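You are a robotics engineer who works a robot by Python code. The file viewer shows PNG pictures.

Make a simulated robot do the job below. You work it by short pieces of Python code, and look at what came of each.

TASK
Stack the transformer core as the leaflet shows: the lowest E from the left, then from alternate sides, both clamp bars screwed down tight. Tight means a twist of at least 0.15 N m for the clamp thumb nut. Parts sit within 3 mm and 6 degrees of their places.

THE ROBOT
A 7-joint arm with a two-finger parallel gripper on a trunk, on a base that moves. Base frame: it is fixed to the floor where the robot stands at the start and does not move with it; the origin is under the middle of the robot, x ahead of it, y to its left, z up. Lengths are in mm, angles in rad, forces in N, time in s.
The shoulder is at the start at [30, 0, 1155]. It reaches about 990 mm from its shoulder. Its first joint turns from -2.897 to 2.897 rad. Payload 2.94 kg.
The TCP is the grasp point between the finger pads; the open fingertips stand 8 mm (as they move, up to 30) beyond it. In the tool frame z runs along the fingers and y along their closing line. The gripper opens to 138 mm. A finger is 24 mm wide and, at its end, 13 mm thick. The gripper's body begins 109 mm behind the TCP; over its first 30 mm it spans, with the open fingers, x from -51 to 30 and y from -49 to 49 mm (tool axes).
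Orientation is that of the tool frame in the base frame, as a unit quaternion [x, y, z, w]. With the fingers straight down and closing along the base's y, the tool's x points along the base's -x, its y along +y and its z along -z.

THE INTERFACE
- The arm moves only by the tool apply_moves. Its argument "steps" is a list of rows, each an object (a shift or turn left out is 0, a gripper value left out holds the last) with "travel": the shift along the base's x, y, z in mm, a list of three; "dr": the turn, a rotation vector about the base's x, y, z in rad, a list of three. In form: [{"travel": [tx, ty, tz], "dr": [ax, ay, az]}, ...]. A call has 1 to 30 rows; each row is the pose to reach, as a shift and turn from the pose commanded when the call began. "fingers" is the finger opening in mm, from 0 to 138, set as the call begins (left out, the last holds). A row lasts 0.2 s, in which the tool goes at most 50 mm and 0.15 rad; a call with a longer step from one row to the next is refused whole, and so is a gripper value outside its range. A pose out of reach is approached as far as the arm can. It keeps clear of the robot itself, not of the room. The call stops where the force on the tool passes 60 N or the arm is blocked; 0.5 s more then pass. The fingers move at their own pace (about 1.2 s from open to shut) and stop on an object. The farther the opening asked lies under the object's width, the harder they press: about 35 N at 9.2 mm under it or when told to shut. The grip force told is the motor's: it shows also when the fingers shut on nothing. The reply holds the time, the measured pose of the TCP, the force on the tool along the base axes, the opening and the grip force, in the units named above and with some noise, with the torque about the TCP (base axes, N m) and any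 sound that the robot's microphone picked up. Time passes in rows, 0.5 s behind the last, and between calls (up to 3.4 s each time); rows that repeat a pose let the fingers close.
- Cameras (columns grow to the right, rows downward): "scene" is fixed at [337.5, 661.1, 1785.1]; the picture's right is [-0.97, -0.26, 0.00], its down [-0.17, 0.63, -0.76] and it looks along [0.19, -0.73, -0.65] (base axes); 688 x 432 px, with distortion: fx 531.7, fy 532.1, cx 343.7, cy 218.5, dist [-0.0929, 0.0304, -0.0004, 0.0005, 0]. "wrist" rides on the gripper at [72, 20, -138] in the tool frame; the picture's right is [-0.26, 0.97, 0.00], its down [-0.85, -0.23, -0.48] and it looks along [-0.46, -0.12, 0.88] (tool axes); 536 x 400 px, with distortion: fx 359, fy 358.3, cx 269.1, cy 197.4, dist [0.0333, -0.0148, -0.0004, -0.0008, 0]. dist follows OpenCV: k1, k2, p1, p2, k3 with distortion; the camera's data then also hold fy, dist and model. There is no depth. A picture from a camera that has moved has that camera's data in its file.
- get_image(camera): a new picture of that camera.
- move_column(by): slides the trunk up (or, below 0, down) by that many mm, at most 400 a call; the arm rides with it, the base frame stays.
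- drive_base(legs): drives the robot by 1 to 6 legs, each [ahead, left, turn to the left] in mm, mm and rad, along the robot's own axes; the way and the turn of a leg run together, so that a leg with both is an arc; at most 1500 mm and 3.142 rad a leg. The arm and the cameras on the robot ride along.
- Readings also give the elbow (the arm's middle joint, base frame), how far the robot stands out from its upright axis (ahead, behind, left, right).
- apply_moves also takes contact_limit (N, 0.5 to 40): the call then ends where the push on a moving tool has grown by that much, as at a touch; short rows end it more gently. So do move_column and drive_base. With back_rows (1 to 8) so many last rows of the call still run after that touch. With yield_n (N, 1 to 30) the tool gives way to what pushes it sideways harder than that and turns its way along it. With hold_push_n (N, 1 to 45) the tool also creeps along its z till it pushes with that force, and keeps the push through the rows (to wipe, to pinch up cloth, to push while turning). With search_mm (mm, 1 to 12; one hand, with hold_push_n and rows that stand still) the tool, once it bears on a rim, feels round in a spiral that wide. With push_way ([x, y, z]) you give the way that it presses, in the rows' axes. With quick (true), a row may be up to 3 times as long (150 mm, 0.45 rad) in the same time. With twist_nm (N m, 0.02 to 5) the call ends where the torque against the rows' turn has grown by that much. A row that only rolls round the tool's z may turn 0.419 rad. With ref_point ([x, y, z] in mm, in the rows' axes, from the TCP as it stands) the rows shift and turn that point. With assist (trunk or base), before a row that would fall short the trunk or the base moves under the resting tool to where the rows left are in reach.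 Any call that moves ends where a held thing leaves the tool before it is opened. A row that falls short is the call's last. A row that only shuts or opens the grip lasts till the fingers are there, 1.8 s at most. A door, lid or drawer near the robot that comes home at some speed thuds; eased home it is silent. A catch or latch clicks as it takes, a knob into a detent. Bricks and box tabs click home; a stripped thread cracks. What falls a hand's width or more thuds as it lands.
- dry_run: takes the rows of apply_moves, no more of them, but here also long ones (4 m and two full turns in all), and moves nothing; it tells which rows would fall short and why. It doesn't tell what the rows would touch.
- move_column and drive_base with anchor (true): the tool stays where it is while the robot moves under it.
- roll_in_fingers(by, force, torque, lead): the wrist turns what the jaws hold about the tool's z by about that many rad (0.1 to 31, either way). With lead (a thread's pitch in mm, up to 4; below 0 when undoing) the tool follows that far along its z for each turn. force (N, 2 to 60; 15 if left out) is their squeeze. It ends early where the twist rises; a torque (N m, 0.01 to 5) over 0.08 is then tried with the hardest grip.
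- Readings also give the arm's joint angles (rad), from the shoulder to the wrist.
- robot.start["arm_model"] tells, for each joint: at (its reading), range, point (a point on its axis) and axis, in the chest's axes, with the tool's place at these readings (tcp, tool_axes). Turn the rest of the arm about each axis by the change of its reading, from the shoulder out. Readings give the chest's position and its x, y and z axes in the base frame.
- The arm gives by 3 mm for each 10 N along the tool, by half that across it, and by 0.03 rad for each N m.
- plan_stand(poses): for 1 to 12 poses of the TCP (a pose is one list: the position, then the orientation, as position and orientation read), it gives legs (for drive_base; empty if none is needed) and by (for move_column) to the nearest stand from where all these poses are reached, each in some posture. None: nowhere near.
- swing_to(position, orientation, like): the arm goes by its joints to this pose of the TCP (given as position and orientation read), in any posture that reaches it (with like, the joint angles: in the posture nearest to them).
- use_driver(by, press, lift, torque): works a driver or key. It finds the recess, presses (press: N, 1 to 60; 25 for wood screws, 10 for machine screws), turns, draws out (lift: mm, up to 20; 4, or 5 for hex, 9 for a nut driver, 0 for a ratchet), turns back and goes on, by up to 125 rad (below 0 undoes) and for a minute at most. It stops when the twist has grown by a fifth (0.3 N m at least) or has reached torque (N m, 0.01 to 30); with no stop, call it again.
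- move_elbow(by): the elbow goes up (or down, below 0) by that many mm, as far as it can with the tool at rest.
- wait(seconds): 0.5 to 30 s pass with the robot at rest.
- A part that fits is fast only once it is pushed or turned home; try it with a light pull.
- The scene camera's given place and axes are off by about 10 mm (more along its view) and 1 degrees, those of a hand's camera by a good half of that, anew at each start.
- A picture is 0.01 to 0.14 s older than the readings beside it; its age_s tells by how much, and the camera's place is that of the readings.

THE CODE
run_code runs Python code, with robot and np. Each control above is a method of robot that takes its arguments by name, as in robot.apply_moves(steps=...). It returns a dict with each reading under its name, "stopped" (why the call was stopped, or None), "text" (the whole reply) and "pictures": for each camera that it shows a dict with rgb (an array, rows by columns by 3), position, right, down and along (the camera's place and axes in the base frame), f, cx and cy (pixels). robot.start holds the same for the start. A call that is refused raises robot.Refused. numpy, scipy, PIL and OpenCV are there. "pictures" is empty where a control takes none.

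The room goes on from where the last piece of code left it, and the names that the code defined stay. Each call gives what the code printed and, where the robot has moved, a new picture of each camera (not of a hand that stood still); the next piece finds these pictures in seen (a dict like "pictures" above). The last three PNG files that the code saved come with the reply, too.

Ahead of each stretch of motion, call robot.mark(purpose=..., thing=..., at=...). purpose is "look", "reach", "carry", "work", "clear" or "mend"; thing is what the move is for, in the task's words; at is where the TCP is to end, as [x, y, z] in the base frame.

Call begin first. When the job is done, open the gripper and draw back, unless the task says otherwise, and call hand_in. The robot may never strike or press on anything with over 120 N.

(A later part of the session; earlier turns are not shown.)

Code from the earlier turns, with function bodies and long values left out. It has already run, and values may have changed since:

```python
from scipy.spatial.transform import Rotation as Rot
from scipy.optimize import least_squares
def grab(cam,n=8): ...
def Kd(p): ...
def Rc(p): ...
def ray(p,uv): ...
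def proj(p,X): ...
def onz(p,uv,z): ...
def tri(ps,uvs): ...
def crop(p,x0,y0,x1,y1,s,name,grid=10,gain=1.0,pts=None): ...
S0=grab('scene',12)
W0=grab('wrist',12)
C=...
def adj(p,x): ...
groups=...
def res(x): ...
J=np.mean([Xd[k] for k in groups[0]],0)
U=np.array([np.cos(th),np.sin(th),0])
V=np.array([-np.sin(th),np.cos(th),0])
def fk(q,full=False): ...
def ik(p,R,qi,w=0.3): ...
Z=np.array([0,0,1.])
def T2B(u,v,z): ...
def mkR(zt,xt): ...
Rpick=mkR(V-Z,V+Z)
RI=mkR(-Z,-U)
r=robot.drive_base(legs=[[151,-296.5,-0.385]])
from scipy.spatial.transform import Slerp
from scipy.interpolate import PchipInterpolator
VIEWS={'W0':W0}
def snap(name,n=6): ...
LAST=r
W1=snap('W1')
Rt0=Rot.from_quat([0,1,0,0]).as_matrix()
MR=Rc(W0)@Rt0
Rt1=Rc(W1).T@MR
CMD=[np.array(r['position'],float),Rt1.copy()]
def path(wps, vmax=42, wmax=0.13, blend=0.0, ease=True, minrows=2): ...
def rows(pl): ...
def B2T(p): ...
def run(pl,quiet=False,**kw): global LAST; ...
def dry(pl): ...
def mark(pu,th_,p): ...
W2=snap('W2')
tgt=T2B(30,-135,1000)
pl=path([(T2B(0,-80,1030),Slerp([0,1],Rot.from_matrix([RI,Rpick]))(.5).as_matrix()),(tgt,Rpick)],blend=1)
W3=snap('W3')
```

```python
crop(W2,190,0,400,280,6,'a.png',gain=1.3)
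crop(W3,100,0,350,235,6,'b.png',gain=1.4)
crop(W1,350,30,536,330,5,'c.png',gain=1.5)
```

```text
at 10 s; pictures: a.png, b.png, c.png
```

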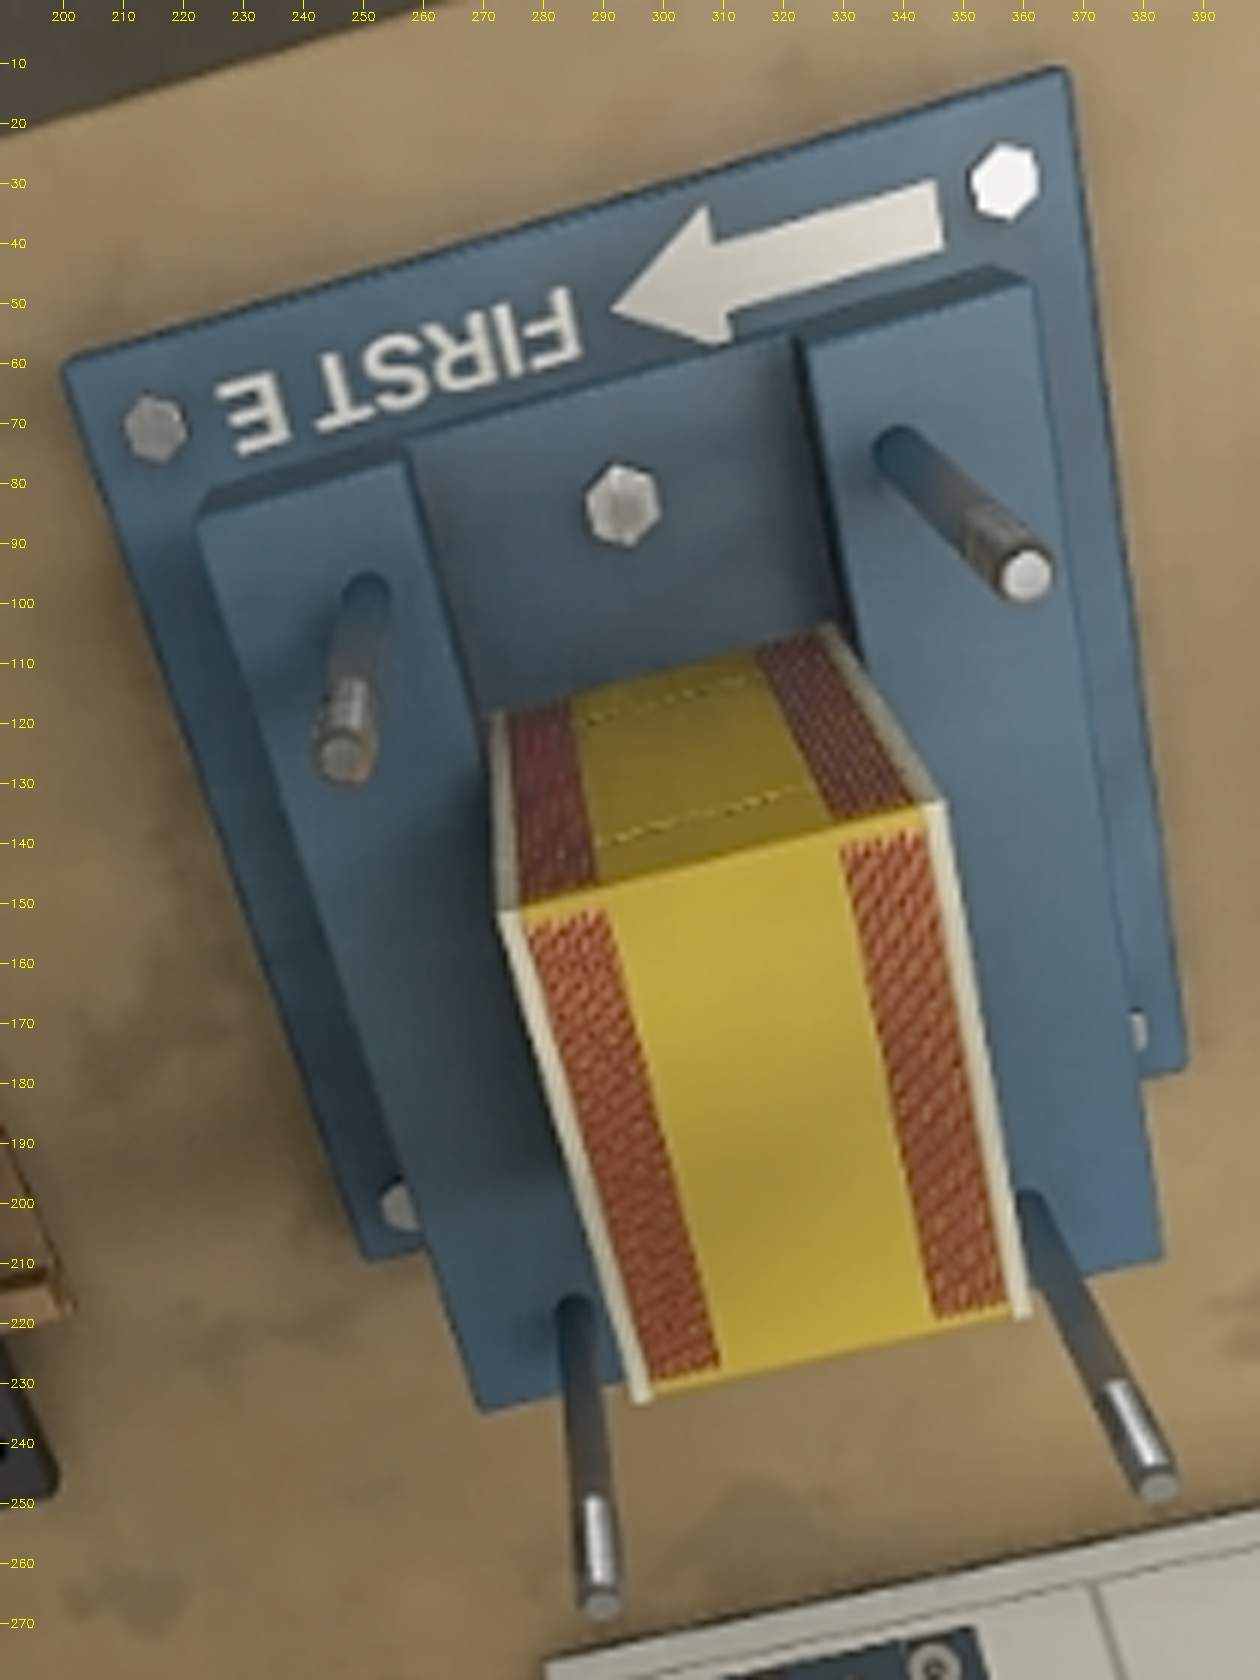

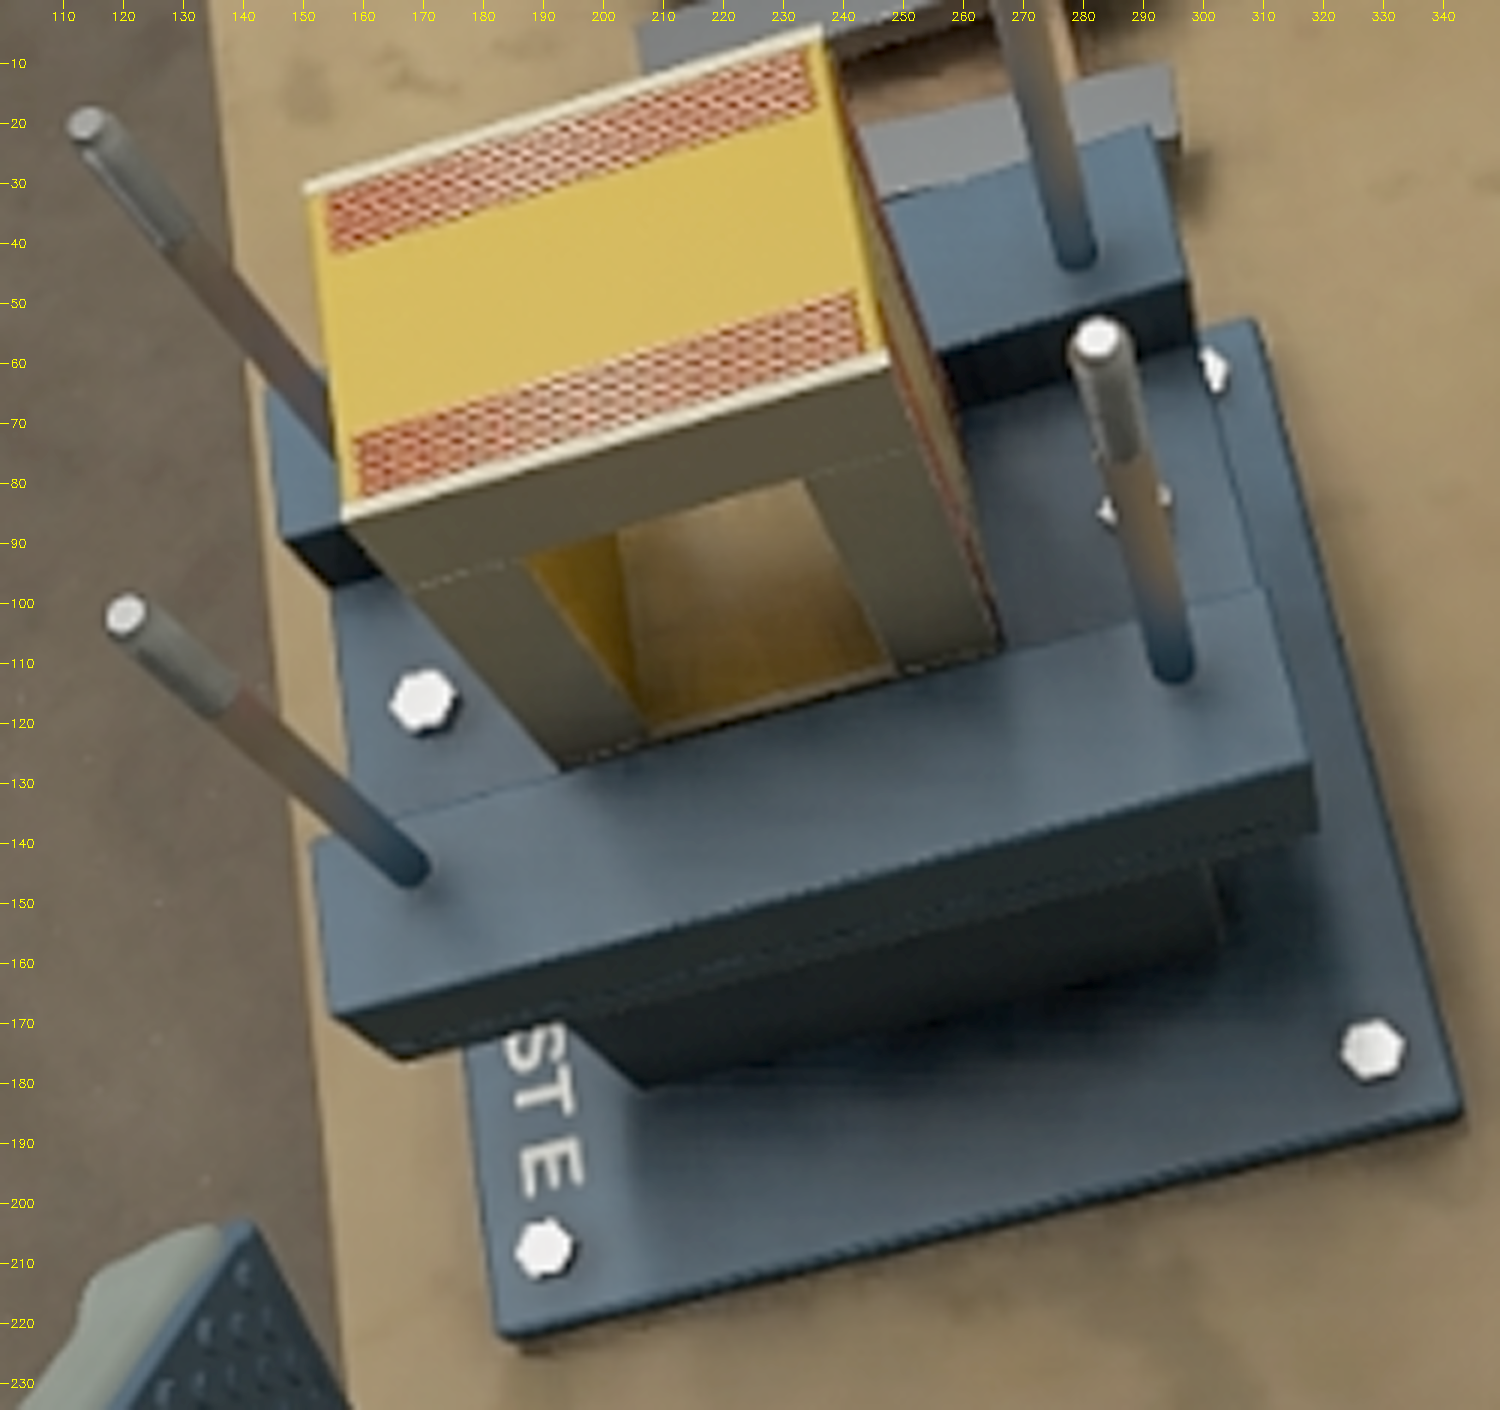

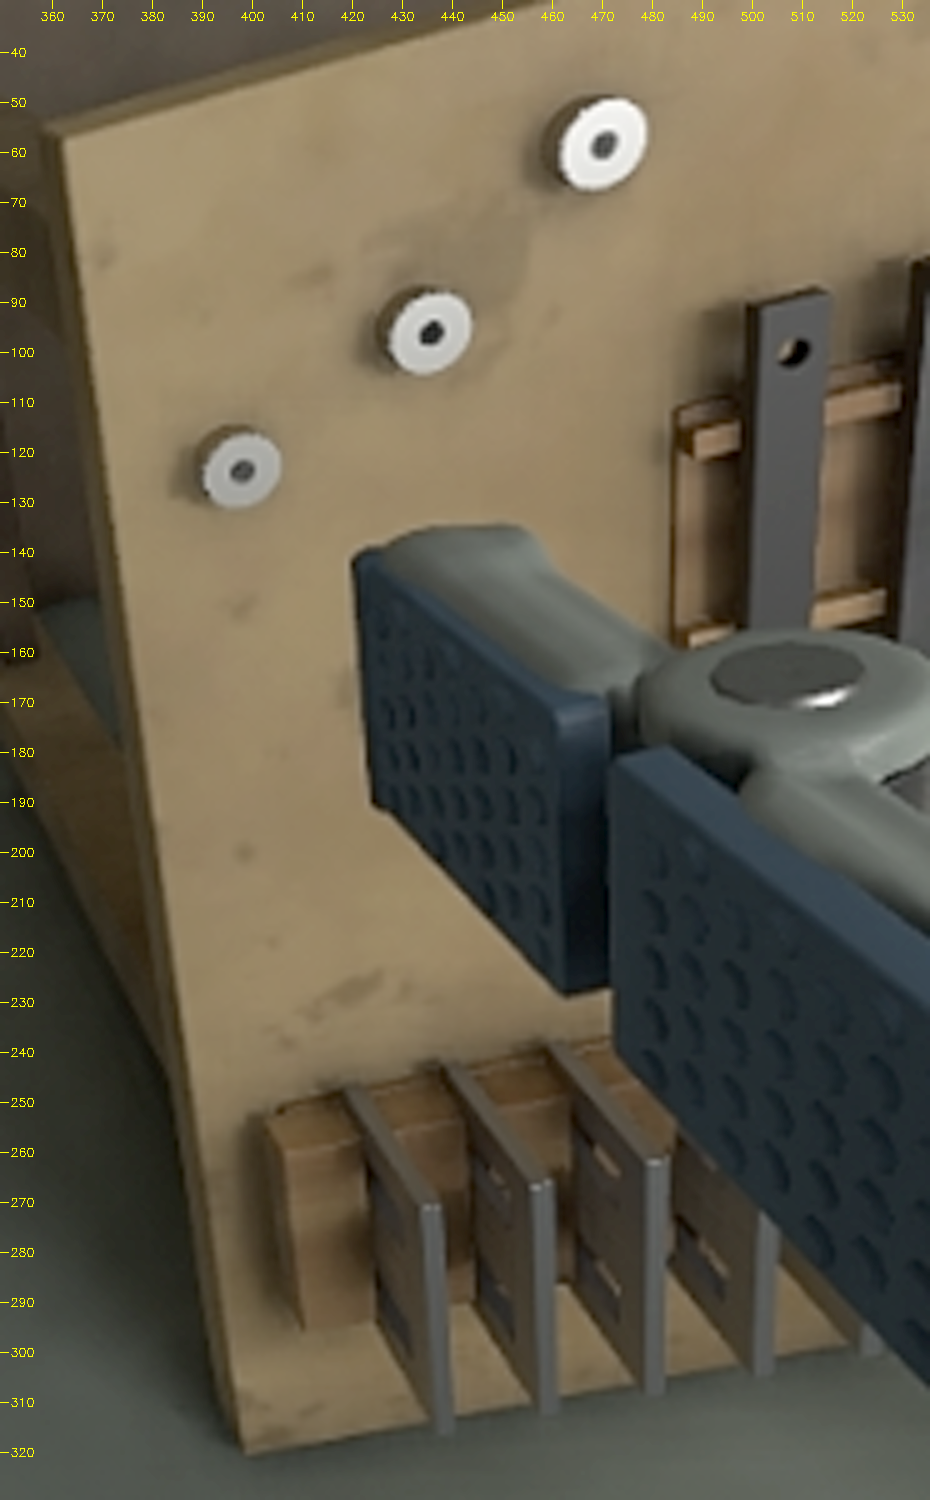

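```python
OBS={}  # point -> {view:(u,v)}
def ob(view,x0,y0,s,**kw):
    for k,(a,b) in kw.items(): OBS.setdefault(k,{})[view]=(x0+a/s-.5,y0+b/s-.5)
VIEWS['S0']=S0
for k,(a,b) in C.items():
    if k not in('legfoot','E7f','E4f'): OBS[k]={'W0':a,'S0':b}
ob('W0',70,150,5,scrNR=(1028,240),scrNL=(1437,283),scrFR=(975,594),ledRno=(1082,385),ledRni=(1177,394),ledRfo=(1021,750),ledLno=(1447,418),ledLni=(1353,410),arrow=(1252,266),barLf=(707,643))
ob('W2',190,0,6,studNR_top=(341,754),studNL_top=(1025,575),studFR_top=(601,1603),studFL_top=(1157,1485),screw=(623,507),scrNR=(155,429),scrNL=(1004,182),
   bobNR=(498,913),bobNL=(944,800),bobFR=(634,1405),bobFL=(1032,1316),ledRno=(195,522),ledRni=(407,460),ledRfo=(480,1414),ledLno=(1033,285),ledLni=(806,351),ledLfo=(1164,1257),arrow=(609,310))
ob('W2',0,0,3,barRn=(330,497),barLn=(444,467),barRf=(461,748),barLf=(563,724),nut1=(114,338),nut2=(56,477),leafR=(843,831),E1n=(726,1023),E4n=(481,1073),E7n=(249,1117),I1nR=(1281,213),I1nL=(1338,204))
ob('W3',100,0,6,studNR_top=(125,613),studNL_top=(86,124),studFR_top=(1097,337),screw=(421,699),scrNR=(543,1248),scrFR=(1372,1048),
   bobNR=(343,522),bobNL=(302,185),bobFR=(890,362),bobFL=(822,24),ledRno=(332,1014),ledRni=(311,848),ledRfo=(1311,760),ledLfo=(1149,124),ledLni=(284,538),I1fL=(1171,63))
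ob('W3',0,0,3,barRn=(806,1006),barLn=(780,860),barRf=(1188,936),barLf=(1145,785),leafR=(1364,450))
ob('W1',350,30,5,nut1=(604,145),nut2=(431,333),nut3=(242,470),barRn=(794,351),E7n=(430,1206),tablecorner=(63,140))
OBS['tablecorner'].pop('W0');ob('W0',0,0,3,tablecorner=(215,440))
M0=np.array([72.8,19.8,-139.1])
def toolpose(p):
    Rt=Rc(p).T@MR;return p['position']-Rt@M0,Rt
def wcam(p,x):
    t,Rt=toolpose(p);q=dict(p);q['position']=t+Rt@(M0+x[:3]);M=MR@Rot.from_rotvec(x[3:6]).as_matrix().T@Rt.T
    q['right'],q['down'],q['along']=M
    if len(x)>6: q['f']=p['f']*(1+x[6]);q['fy']=p['fy']*(1+x[6])
    return q
def BA(extra=None,verbose=True):
    keys=[k for k in OBS if len(OBS[k])>=2];ix={k:i for i,k in enumerate(keys)}
    X0=np.array([tri([VIEWS[v] for v in OBS[k]],list(OBS[k].values()))[0] for k in keys])
    vs=sorted({v for k in keys for v in OBS[k]});L={v:([ix[k] for k in keys if v in OBS[k]],np.array([OBS[k][v] for k in keys if v in OBS[k]])) for v in vs}
    def res(x,det=False):
        X=x[13:].reshape(-1,3);r=[];D={}
        for v in vs:
            c=adj(S0,x[7:13]) if v=='S0' else wcam(VIEWS[v],x[:7])
            e=proj(c,X[L[v][0]])-L[v][1];D[v]=e;r.append(e.ravel()/(.6 if v=='S0' else .4))
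        r+=[x[:3]/6,x[3:6]/.012,x[6:7]/.002,x[7:10]/12,x[10:13]/.02]
        for g in groups:
            z=X[[ix[k] for k in g if k in ix],2];r.append((z-z.mean())/.4)
        if extra: r.append(extra(x))
        return D if det else np.concatenate(r)
    o=least_squares(res,np.r_[np.zeros(13),X0.ravel()],loss='soft_l1',x_scale='jac');x=o.x
    cov=np.linalg.inv(o.jac.T@o.jac)
    if verbose:
        print(x[:13].round(4),np.sqrt(np.diag(cov))[:13].round(4))
        for v,e in res(x,True).items():
            print(v,np.sqrt((e**2).mean()).round(2),[(keys[i],d.round(1).tolist()) for i,d in zip(L[v][0],e) if np.abs(d).max()>.9])
    return x,dict(zip(keys,x[13:].reshape(-1,3)))
groups+=[['ledRno','ledRni','ledRfo','ledLno','ledLni','ledLfo'],['scrNR','scrNL','scrFR']];groups[3].append('barLf')
xb,Xd=BA()
for k in Xd: print(k,B2T(Xd[k]).round(1),len(OBS[k]))
```

```text
[ 1.53290e+00  4.06830e+00  1.06577e+01 -1.06000e-02  6.00000e-04
  6.60000e-03  1.00000e-04  1.01718e+01  9.86910e+00  4.17840e+00
  1.42000e-02 -2.04000e-02  9.30000e-03] [6.6920e-01 1.3495e+00 1.7488e+00 1.6000e-03 7.0000e-04 7.0000e-04
 1.4000e-03 4.6936e+00 4.0242e+00 5.6962e+00 3.5000e-03 3.5000e-03
 2.2000e-03]
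S0 0.34 [('bobNL', [-0.4, 1.0]), ('E1n', [0.2, 1.1]), ('I1nL', [-1.4, -0.1])]
W0 0.33 [('tablecorner', [-1.2, 0.1])]
W1 0.27 []
W2 0.24 [('ledRni', [-1.3, 0.1])]
W3 0.17 []
studNR_top [-47.9 -31.6 961.9] 4
studNL_top [-47.   32.5 961.7] 4
studFR_top [ 56.4 -32.7 961.6] 4
studFL_top [ 57.1  31.2 961.8] 3
studNR_b [-47.8 -31.7 896.6] 2
studNL_b [-47.1  32.8 896.5] 2
nut1 [ -73.5 -232.6  823.2] 4
nut2 [ -38.1 -276.1  823.4] 4
nut3 [ -14.5 -327.   823.4] 3
nut4 [  83.9 -277.3  823.3] 2
barRn [  -9.8 -190.2  830.9] 5
barLn [  -9.4 -150.5  830.8] 4
barRf [  94.5 -191.8  830.8] 4
plNR [-75.7 -74.  815.6] 2
plNL [-74.6  74.7 815.6] 2
bobNR [-26.2 -22.3 954.6] 4
bobNL [-25.7  22.6 954.6] 4
bobFR [ 35.2 -23.1 954.8] 4
bobFL [ 35.9  22.  954.6] 4
screw [-4.740e+01  5.000e-01  8.853e+02] 4
E7n [ 203.6 -313.   881.2] 4
E1n [ 206.3 -121.   881.3] 3
E4n [ 205.4 -217.3  881.4] 3
tablecorner [-109.4 -358.4  813.5] 3
I1nL [-12.6 132.4 827.5] 3
I1nR [-14.3 116.7 827.4] 3
I1fR [ 81.2 107.8 827.6] 2
I1fL [ 82.6 121.3 827.5] 3
I5nL [-10.3 268.4 827.5] 2
I5fL [ 85.3 267.6 827.4] 2
I7fL [ 86.5 336.4 827.5] 2
leafR [186.9 -68.3 814. ] 4
leafL [189.1 355.2 813.9] 2
scrNR [-64.3 -62.4 822.3] 3
scrNL [-62.8  63.9 822.2] 2
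scrFR [ 72.4 -64.1 822.3] 2
ledRno [-61.3 -48.9 895.7] 3
ledRni [-61.5 -23.5 895.6] 3
ledRfo [ 70.1 -50.5 895.8] 3
ledLno [-60.1  50.5 895.5] 2
ledLni [-60.3  24.6 895.7] 3
arrow [-61.6   6.5 820.2] 2
barLf [  95.  -151.8  830.8] 3
ledLfo [ 71.3  49.1 895.7] 2
at 10 s; pictures: none, as the robot has not moved
```

```python
def toolcam(x):
    q=dict(W0);q['position']=M0+x[:3];M=MR@Rot.from_rotvec(x[3:6]).as_matrix().T;q['right'],q['down'],q['along']=M;return q
def ony(c,uv,y):
    v=ray(c,uv);t=(y-c['position'][1])/v[:,1];return c['position']+v*t[:,None]
crop(W2,50,205,150,320,10,'a.png',gain=1.6)
crop(W2,405,125,500,240,10,'b.png',gain=1.6)
tc=toolcam(xb)
print(ony(tc,[(112,219.5),(135.5,258.5),(74,266),(106,309)],-69).round(1))
print(ony(tc,[(420.5,140.5),(424,190.5),(461,172),(463,228)],69).round(1))
print(ony(tc,[(141,204),(161.3,242),(110,246),(139,286)],-58).round(1))
print(ony(tc,[(386.3,141),(391.5,186),(417,168.5),(420.5,221)],58).round(1))
```

```text
[[  8.  -69.   15.5]
 [-16.3 -69.   16.3]
 [  9.6 -69.  -20.1]
 [-14.6 -69.  -18.9]]
[[ 13.4  69.    4.3]
 [ -9.6  69.    4.9]
 [ 14.7  69.  -28.3]
 [ -6.2  69.  -28.6]]
[[  7.6 -58.   25.6]
 [-16.4 -58.   26.2]
 [  9.5 -58.  -11.5]
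 [-14.7 -58.   -8.6]]
[[ 13.8  58.   11.3]
 [ -8.   58.   12.2]
 [ 16.6  58.  -22.9]
 [ -4.8  58.  -21.6]]
at 10 s; pictures: a.png, b.png
```

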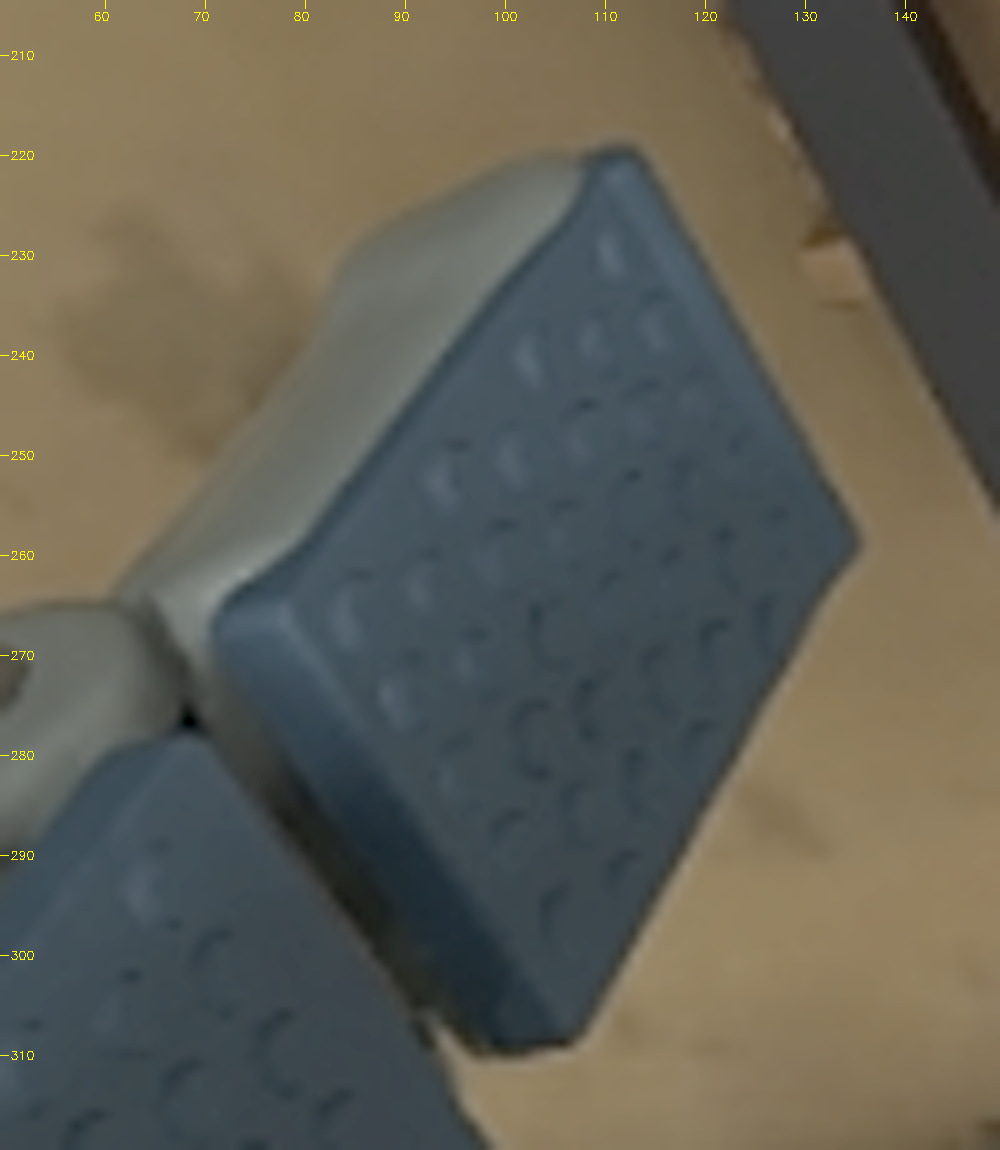

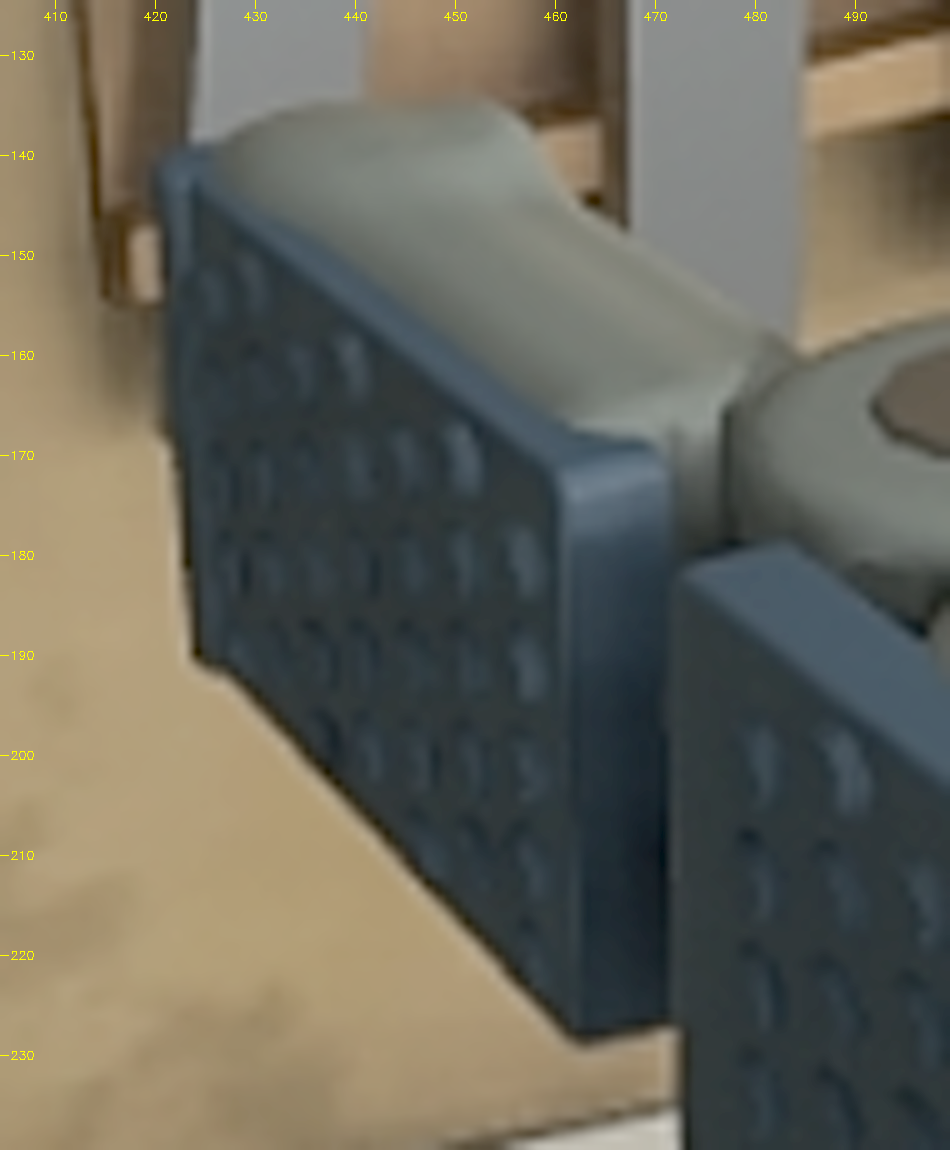

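```python
crop(W3,90,190,180,300,10,'a.png',gain=1.6)
crop(W3,370,125,450,235,10,'b.png',gain=1.6)
```

```text
at 10 s; pictures: a.png, b.png
```

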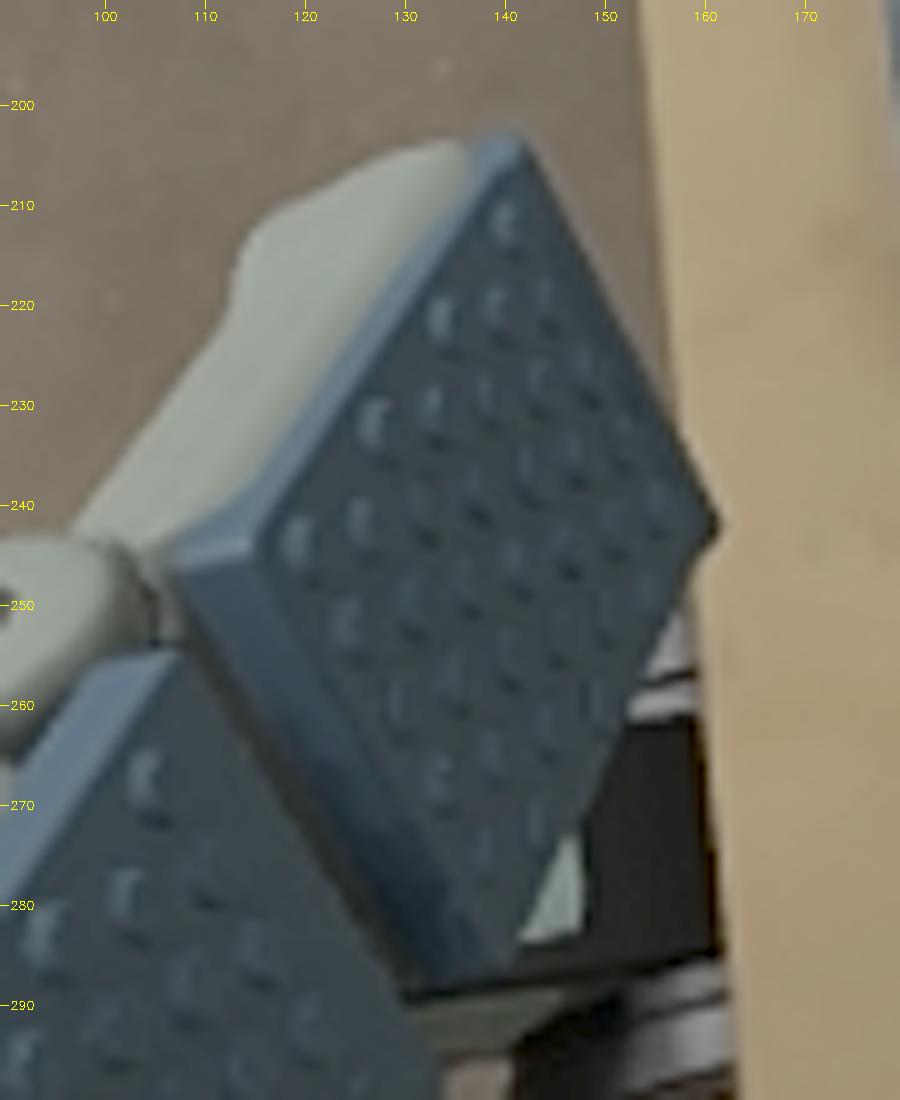

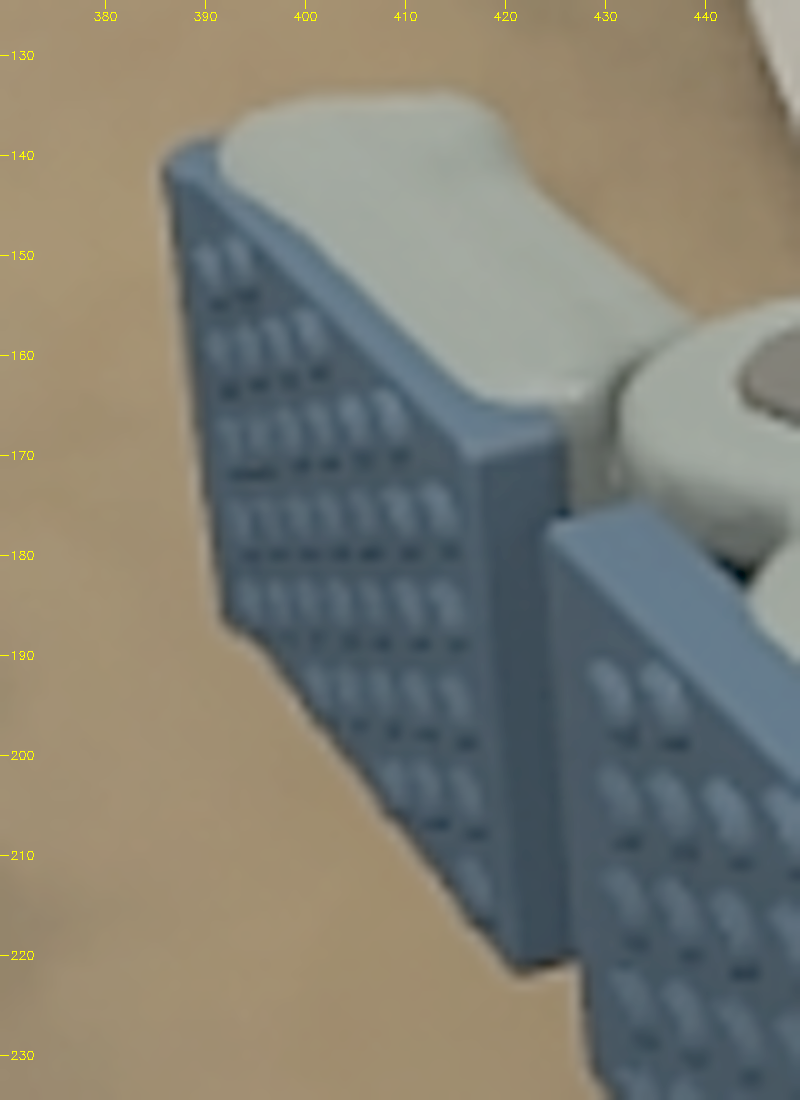

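```python
FT={137.9:[(112.9,218.9),(135.8,258.6),(419.9,140.3),(423.8,190.5)],116.1:[(141.5,202.7),(161.7,242),(385.6,140.6),(391.6,186.6)]}
def fing(x,det=False):
    tc=toolcam(x);r=[];out={}
    for o,uv in FT.items():
        P=np.r_[ony(tc,uv[:2],-o/2),ony(tc,uv[2:],o/2)];out[o]=P
        r+=[(P[0,0]+P[1,0])/.6,(P[2,0]+P[3,0])/.6,(P[:2,2].mean()-P[2:,2].mean())/.8]
        if o>137: r.append((P[:,2].mean()-8)/1.)
    return out if det else np.array(r)
xb,Xd=BA(fing);print(fing(xb).round(2));print({k:v.round(1).tolist() for k,v in fing(xb,True).items()})
for k in Xd: print(k,B2T(Xd[k]).round(1),len(OBS[k]))
```

```text
[ 3.54890e+00  1.05360e+00  5.69910e+00 -1.36000e-02  1.10000e-03
  5.30000e-03  2.40000e-03  5.79940e+00  4.89760e+00  1.12598e+01
  1.73000e-02 -2.10000e-02  1.07000e-02] [2.0550e-01 1.5810e-01 4.8940e-01 7.0000e-04 6.0000e-04 6.0000e-04
 1.3000e-03 4.3263e+00 3.4566e+00 5.1240e+00 3.3000e-03 3.5000e-03
 2.2000e-03]
S0 0.35 [('bobNL', [-0.4, 0.9]), ('E1n', [0.2, 1.2]), ('I1nL', [-1.4, -0.0])]
W0 0.32 [('tablecorner', [-1.0, -0.1])]
W1 0.44 [('tablecorner', [1.3, 0.0])]
W2 0.25 [('ledRni', [-1.1, 0.1])]
W3 0.21 []
[-0.78  0.02  0.79 -0.5  -0.44 -1.7  -0.23]
{137.9: [[11.6, -69.0, 7.7], [-12.1, -69.0, 7.9], [12.1, 69.0, 7.1], [-12.0, 69.0, 7.2]], 116.1: [[11.7, -58.0, 17.4], [-12.0, -58.0, 17.4], [11.2, 58.0, 17.7], [-12.2, 58.0, 17.4]]}
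studNR_top [-49.9 -33.9 966.8] 4
studNL_top [-48.9  30.1 966.5] 4
studFR_top [ 54.  -34.8 966.6] 4
studFL_top [ 54.9  28.9 966.6] 3
studNR_b [-49.5 -34.  901.4] 2
studNL_b [-48.7  30.4 901.4] 2
nut1 [ -75.2 -234.   827.6] 4
nut2 [ -39.8 -277.4  827.6] 4
nut3 [ -16.3 -328.3  827.6] 3
nut4 [  81.9 -278.4  827.6] 2
barRn [ -11.8 -191.7  835.5] 5
barLn [ -11.3 -152.1  835.4] 4
barRf [  92.4 -193.4  835.3] 4
plNR [-77.3 -76.  820.5] 2
plNL [-76.3  72.5 820.6] 2
bobNR [-28.2 -24.6 959.5] 4
bobNL [-27.7  20.2 959.5] 4
bobFR [ 32.9 -25.3 959.8] 4
bobFL [ 33.7  19.6 959.5] 4
screw [-49.3  -1.7 890.1] 4
E7n [ 201.8 -314.2  885. ] 4
E1n [ 204.5 -122.8  885.1] 3
E4n [ 203.4 -218.8  885.2] 3
tablecorner [-111.  -359.2  817.9] 3
I1nL [-14.7 130.3 832.4] 3
I1nR [-16.4 114.6 832.4] 3
I1fR [ 79.1 105.5 832.5] 2
I1fL [ 80.7 119.  832.4] 3
I5nL [-12.2 266.  832.5] 2
I5fL [ 83.3 265.2 832.4] 2
I7fL [ 84.5 334.  832.4] 2
leafR [185.  -70.  818.3] 4
leafL [187.3 353.2 818.3] 2
scrNR [-66.  -64.3 827.1] 3
scrNL [-64.7  61.9 827.1] 2
scrFR [ 70.4 -65.9 827.1] 2
ledRno [-63.2 -51.  900.5] 3
ledRni [-63.3 -25.6 900.4] 3
ledRfo [ 67.9 -52.5 900.6] 3
ledLno [-62.1  48.2 900.3] 2
ledLni [-62.1  22.4 900.4] 3
arrow [-63.5   4.4 825.5] 2
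barLf [  92.9 -153.5  835.3] 3
ledLfo [ 69.2  47.  900.5] 2
at 10 s; pictures: none, as the robot has not moved
```

```python
def cam(v): return adj(S0 if v=='S0' else VIEWS[v],xb[7:13]) if v.startswith('S') else wcam(VIEWS[v],xb[:7])
print('table far corner',B2T(onz(cam('W1'),(398.5,320),818)).round(1), B2T(onz(cam('S0'),[(346,145.5),(0,397),(120,313)],818)).round(1))
print('floor/wall',B2T(onz(cam('W1'),[(243,180),(300,166),(335,158),(228,153),(240,153)],0)).round(1))
VIEWS['S3']=grab('scene',6)
crop(VIEWS['S3'],350,0,520,200,7,'a.png',gain=1.3,pts=proj(cam('S3'),[toolpose(W3)[0]+toolpose(W3)[1]@np.array(a) for a in [(0,58,17),(0,-58,17),(0,90,-50),(0,-90,-50),(0,49,-109),(0,-49,-109),(0,0,-272)]]))
crop(W1,200,100,536,400,4,'b.png',gain=2,grid=20)
```

```text
table far corner [[ 367.9 -364.3  818. ]] [[ 369.2 -358.7  818. ]
 [ 395.   820.8  818. ]
 [ 377.8  521.6  818. ]]
floor/wall [[ 370.  -714.5    0. ]
 [ 372.8 -480.8    0. ]
 [ 377.1 -342.1    0. ]
 [ 244.6 -735.4    0. ]
 [ 257.  -691.     0. ]]
at 10 s; pictures: a.png, b.png
```

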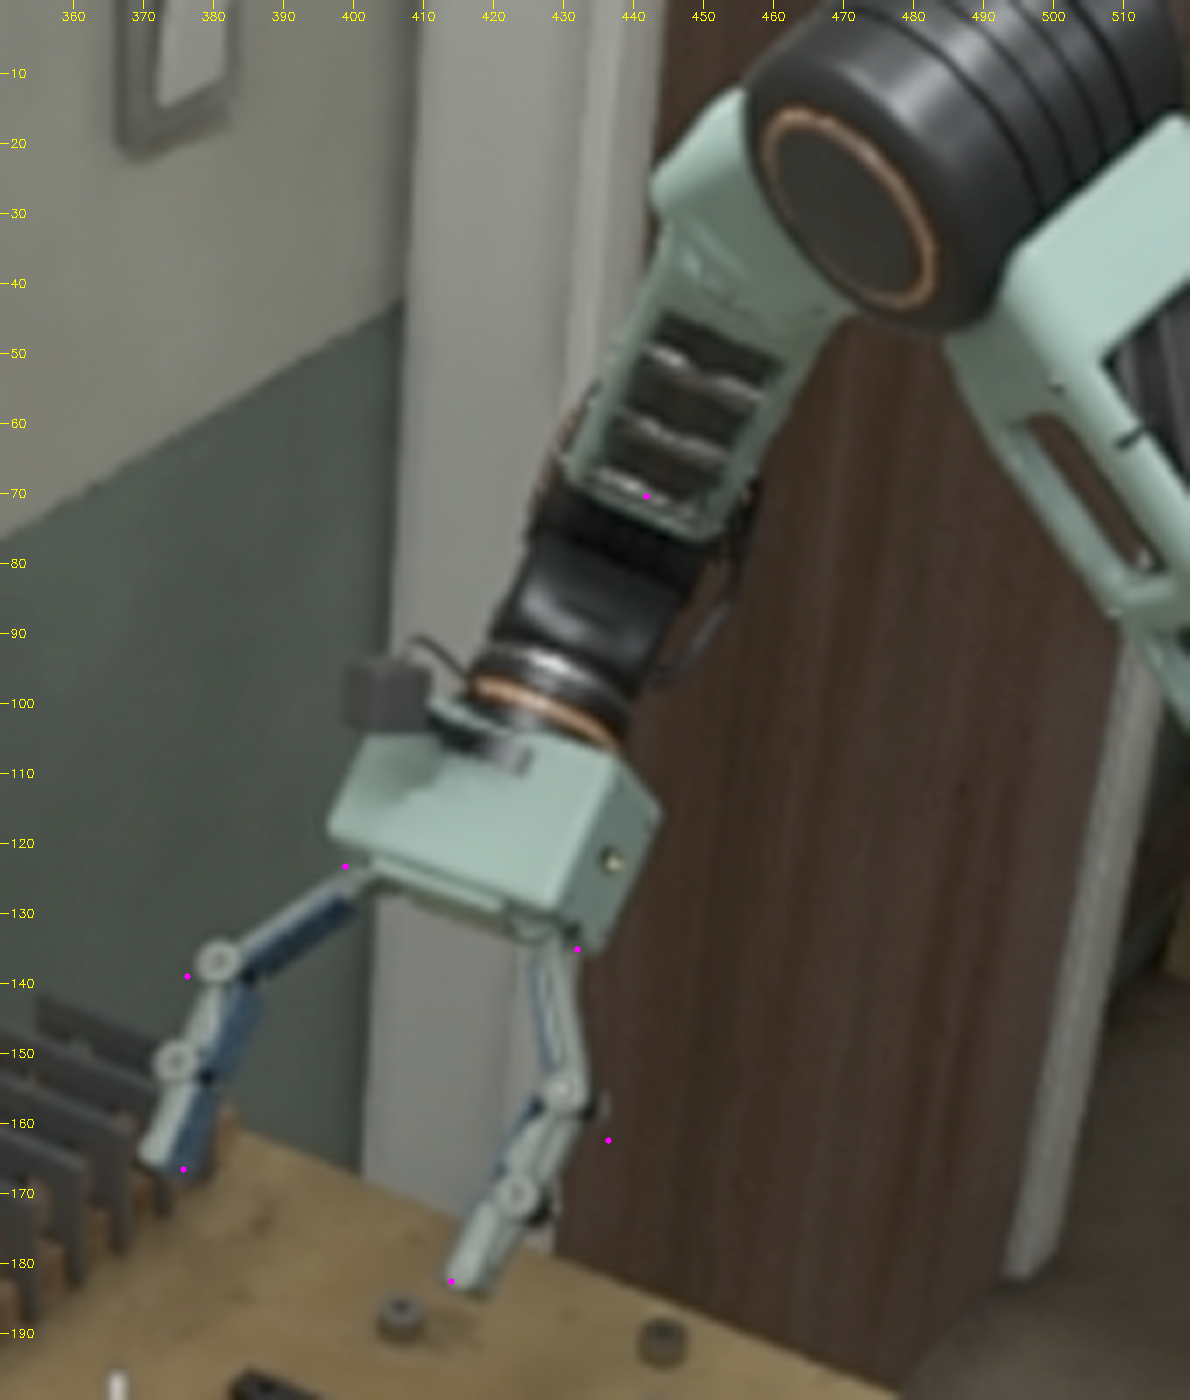

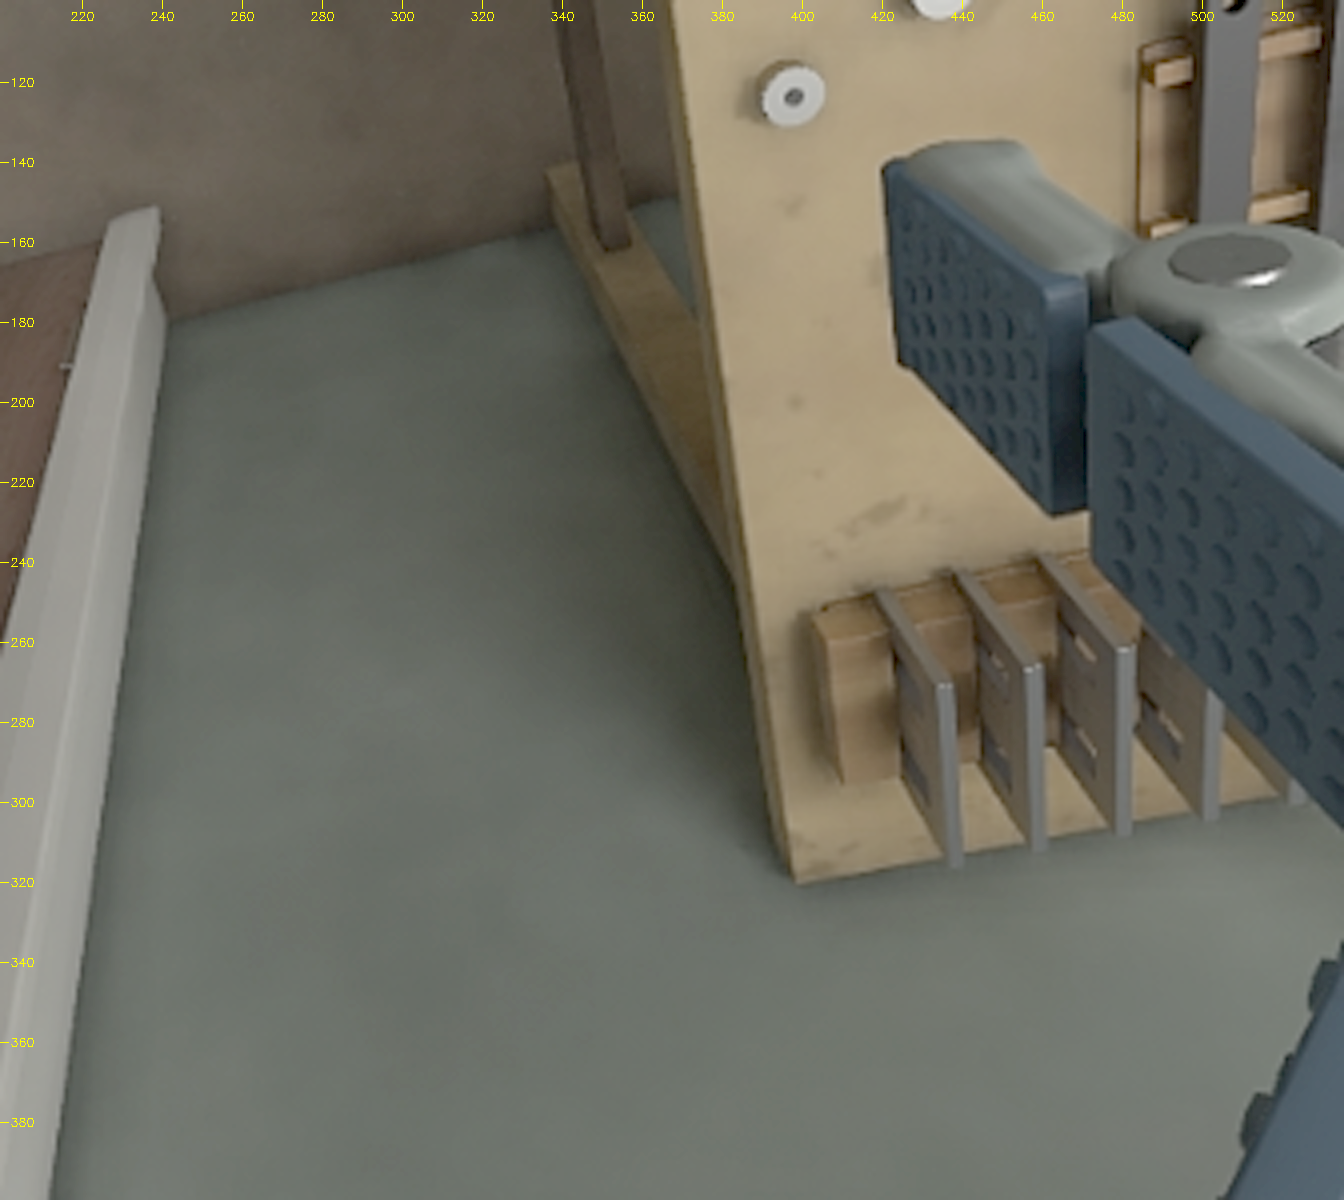

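```python
tgt=T2B(250,-335,930);pl=path([(T2B(200,-290,975),Rpick),(tgt,Rpick)],blend=1);dry(pl)
mark('reach','E lamination 1',tgt);run(pl,fingers=110);W4=snap('W4')
crop(W4,0,0,536,400,3,'a.png',gain=1.5,grid=20)
```

```text
every row is in reach
t 12.5 stop None T [ 249.6 -334.5  928.9] err [-0.4  0.5 -1.1] [-0.003  0.001 -0.001] F [-0.1 -0.2 -0.5] tq [0.04, -0.02, 0.04] open 110.1 0.1 q [ 0.42  1.52 -0.59  0.23  1.27  1.84  1.07] chest [91.1, -313.4, 1153.1]
["joints allow a turn about the tool's z of: [0.0, -0.524]"]
at 13 s; pictures: scene, wrist, a.png
```

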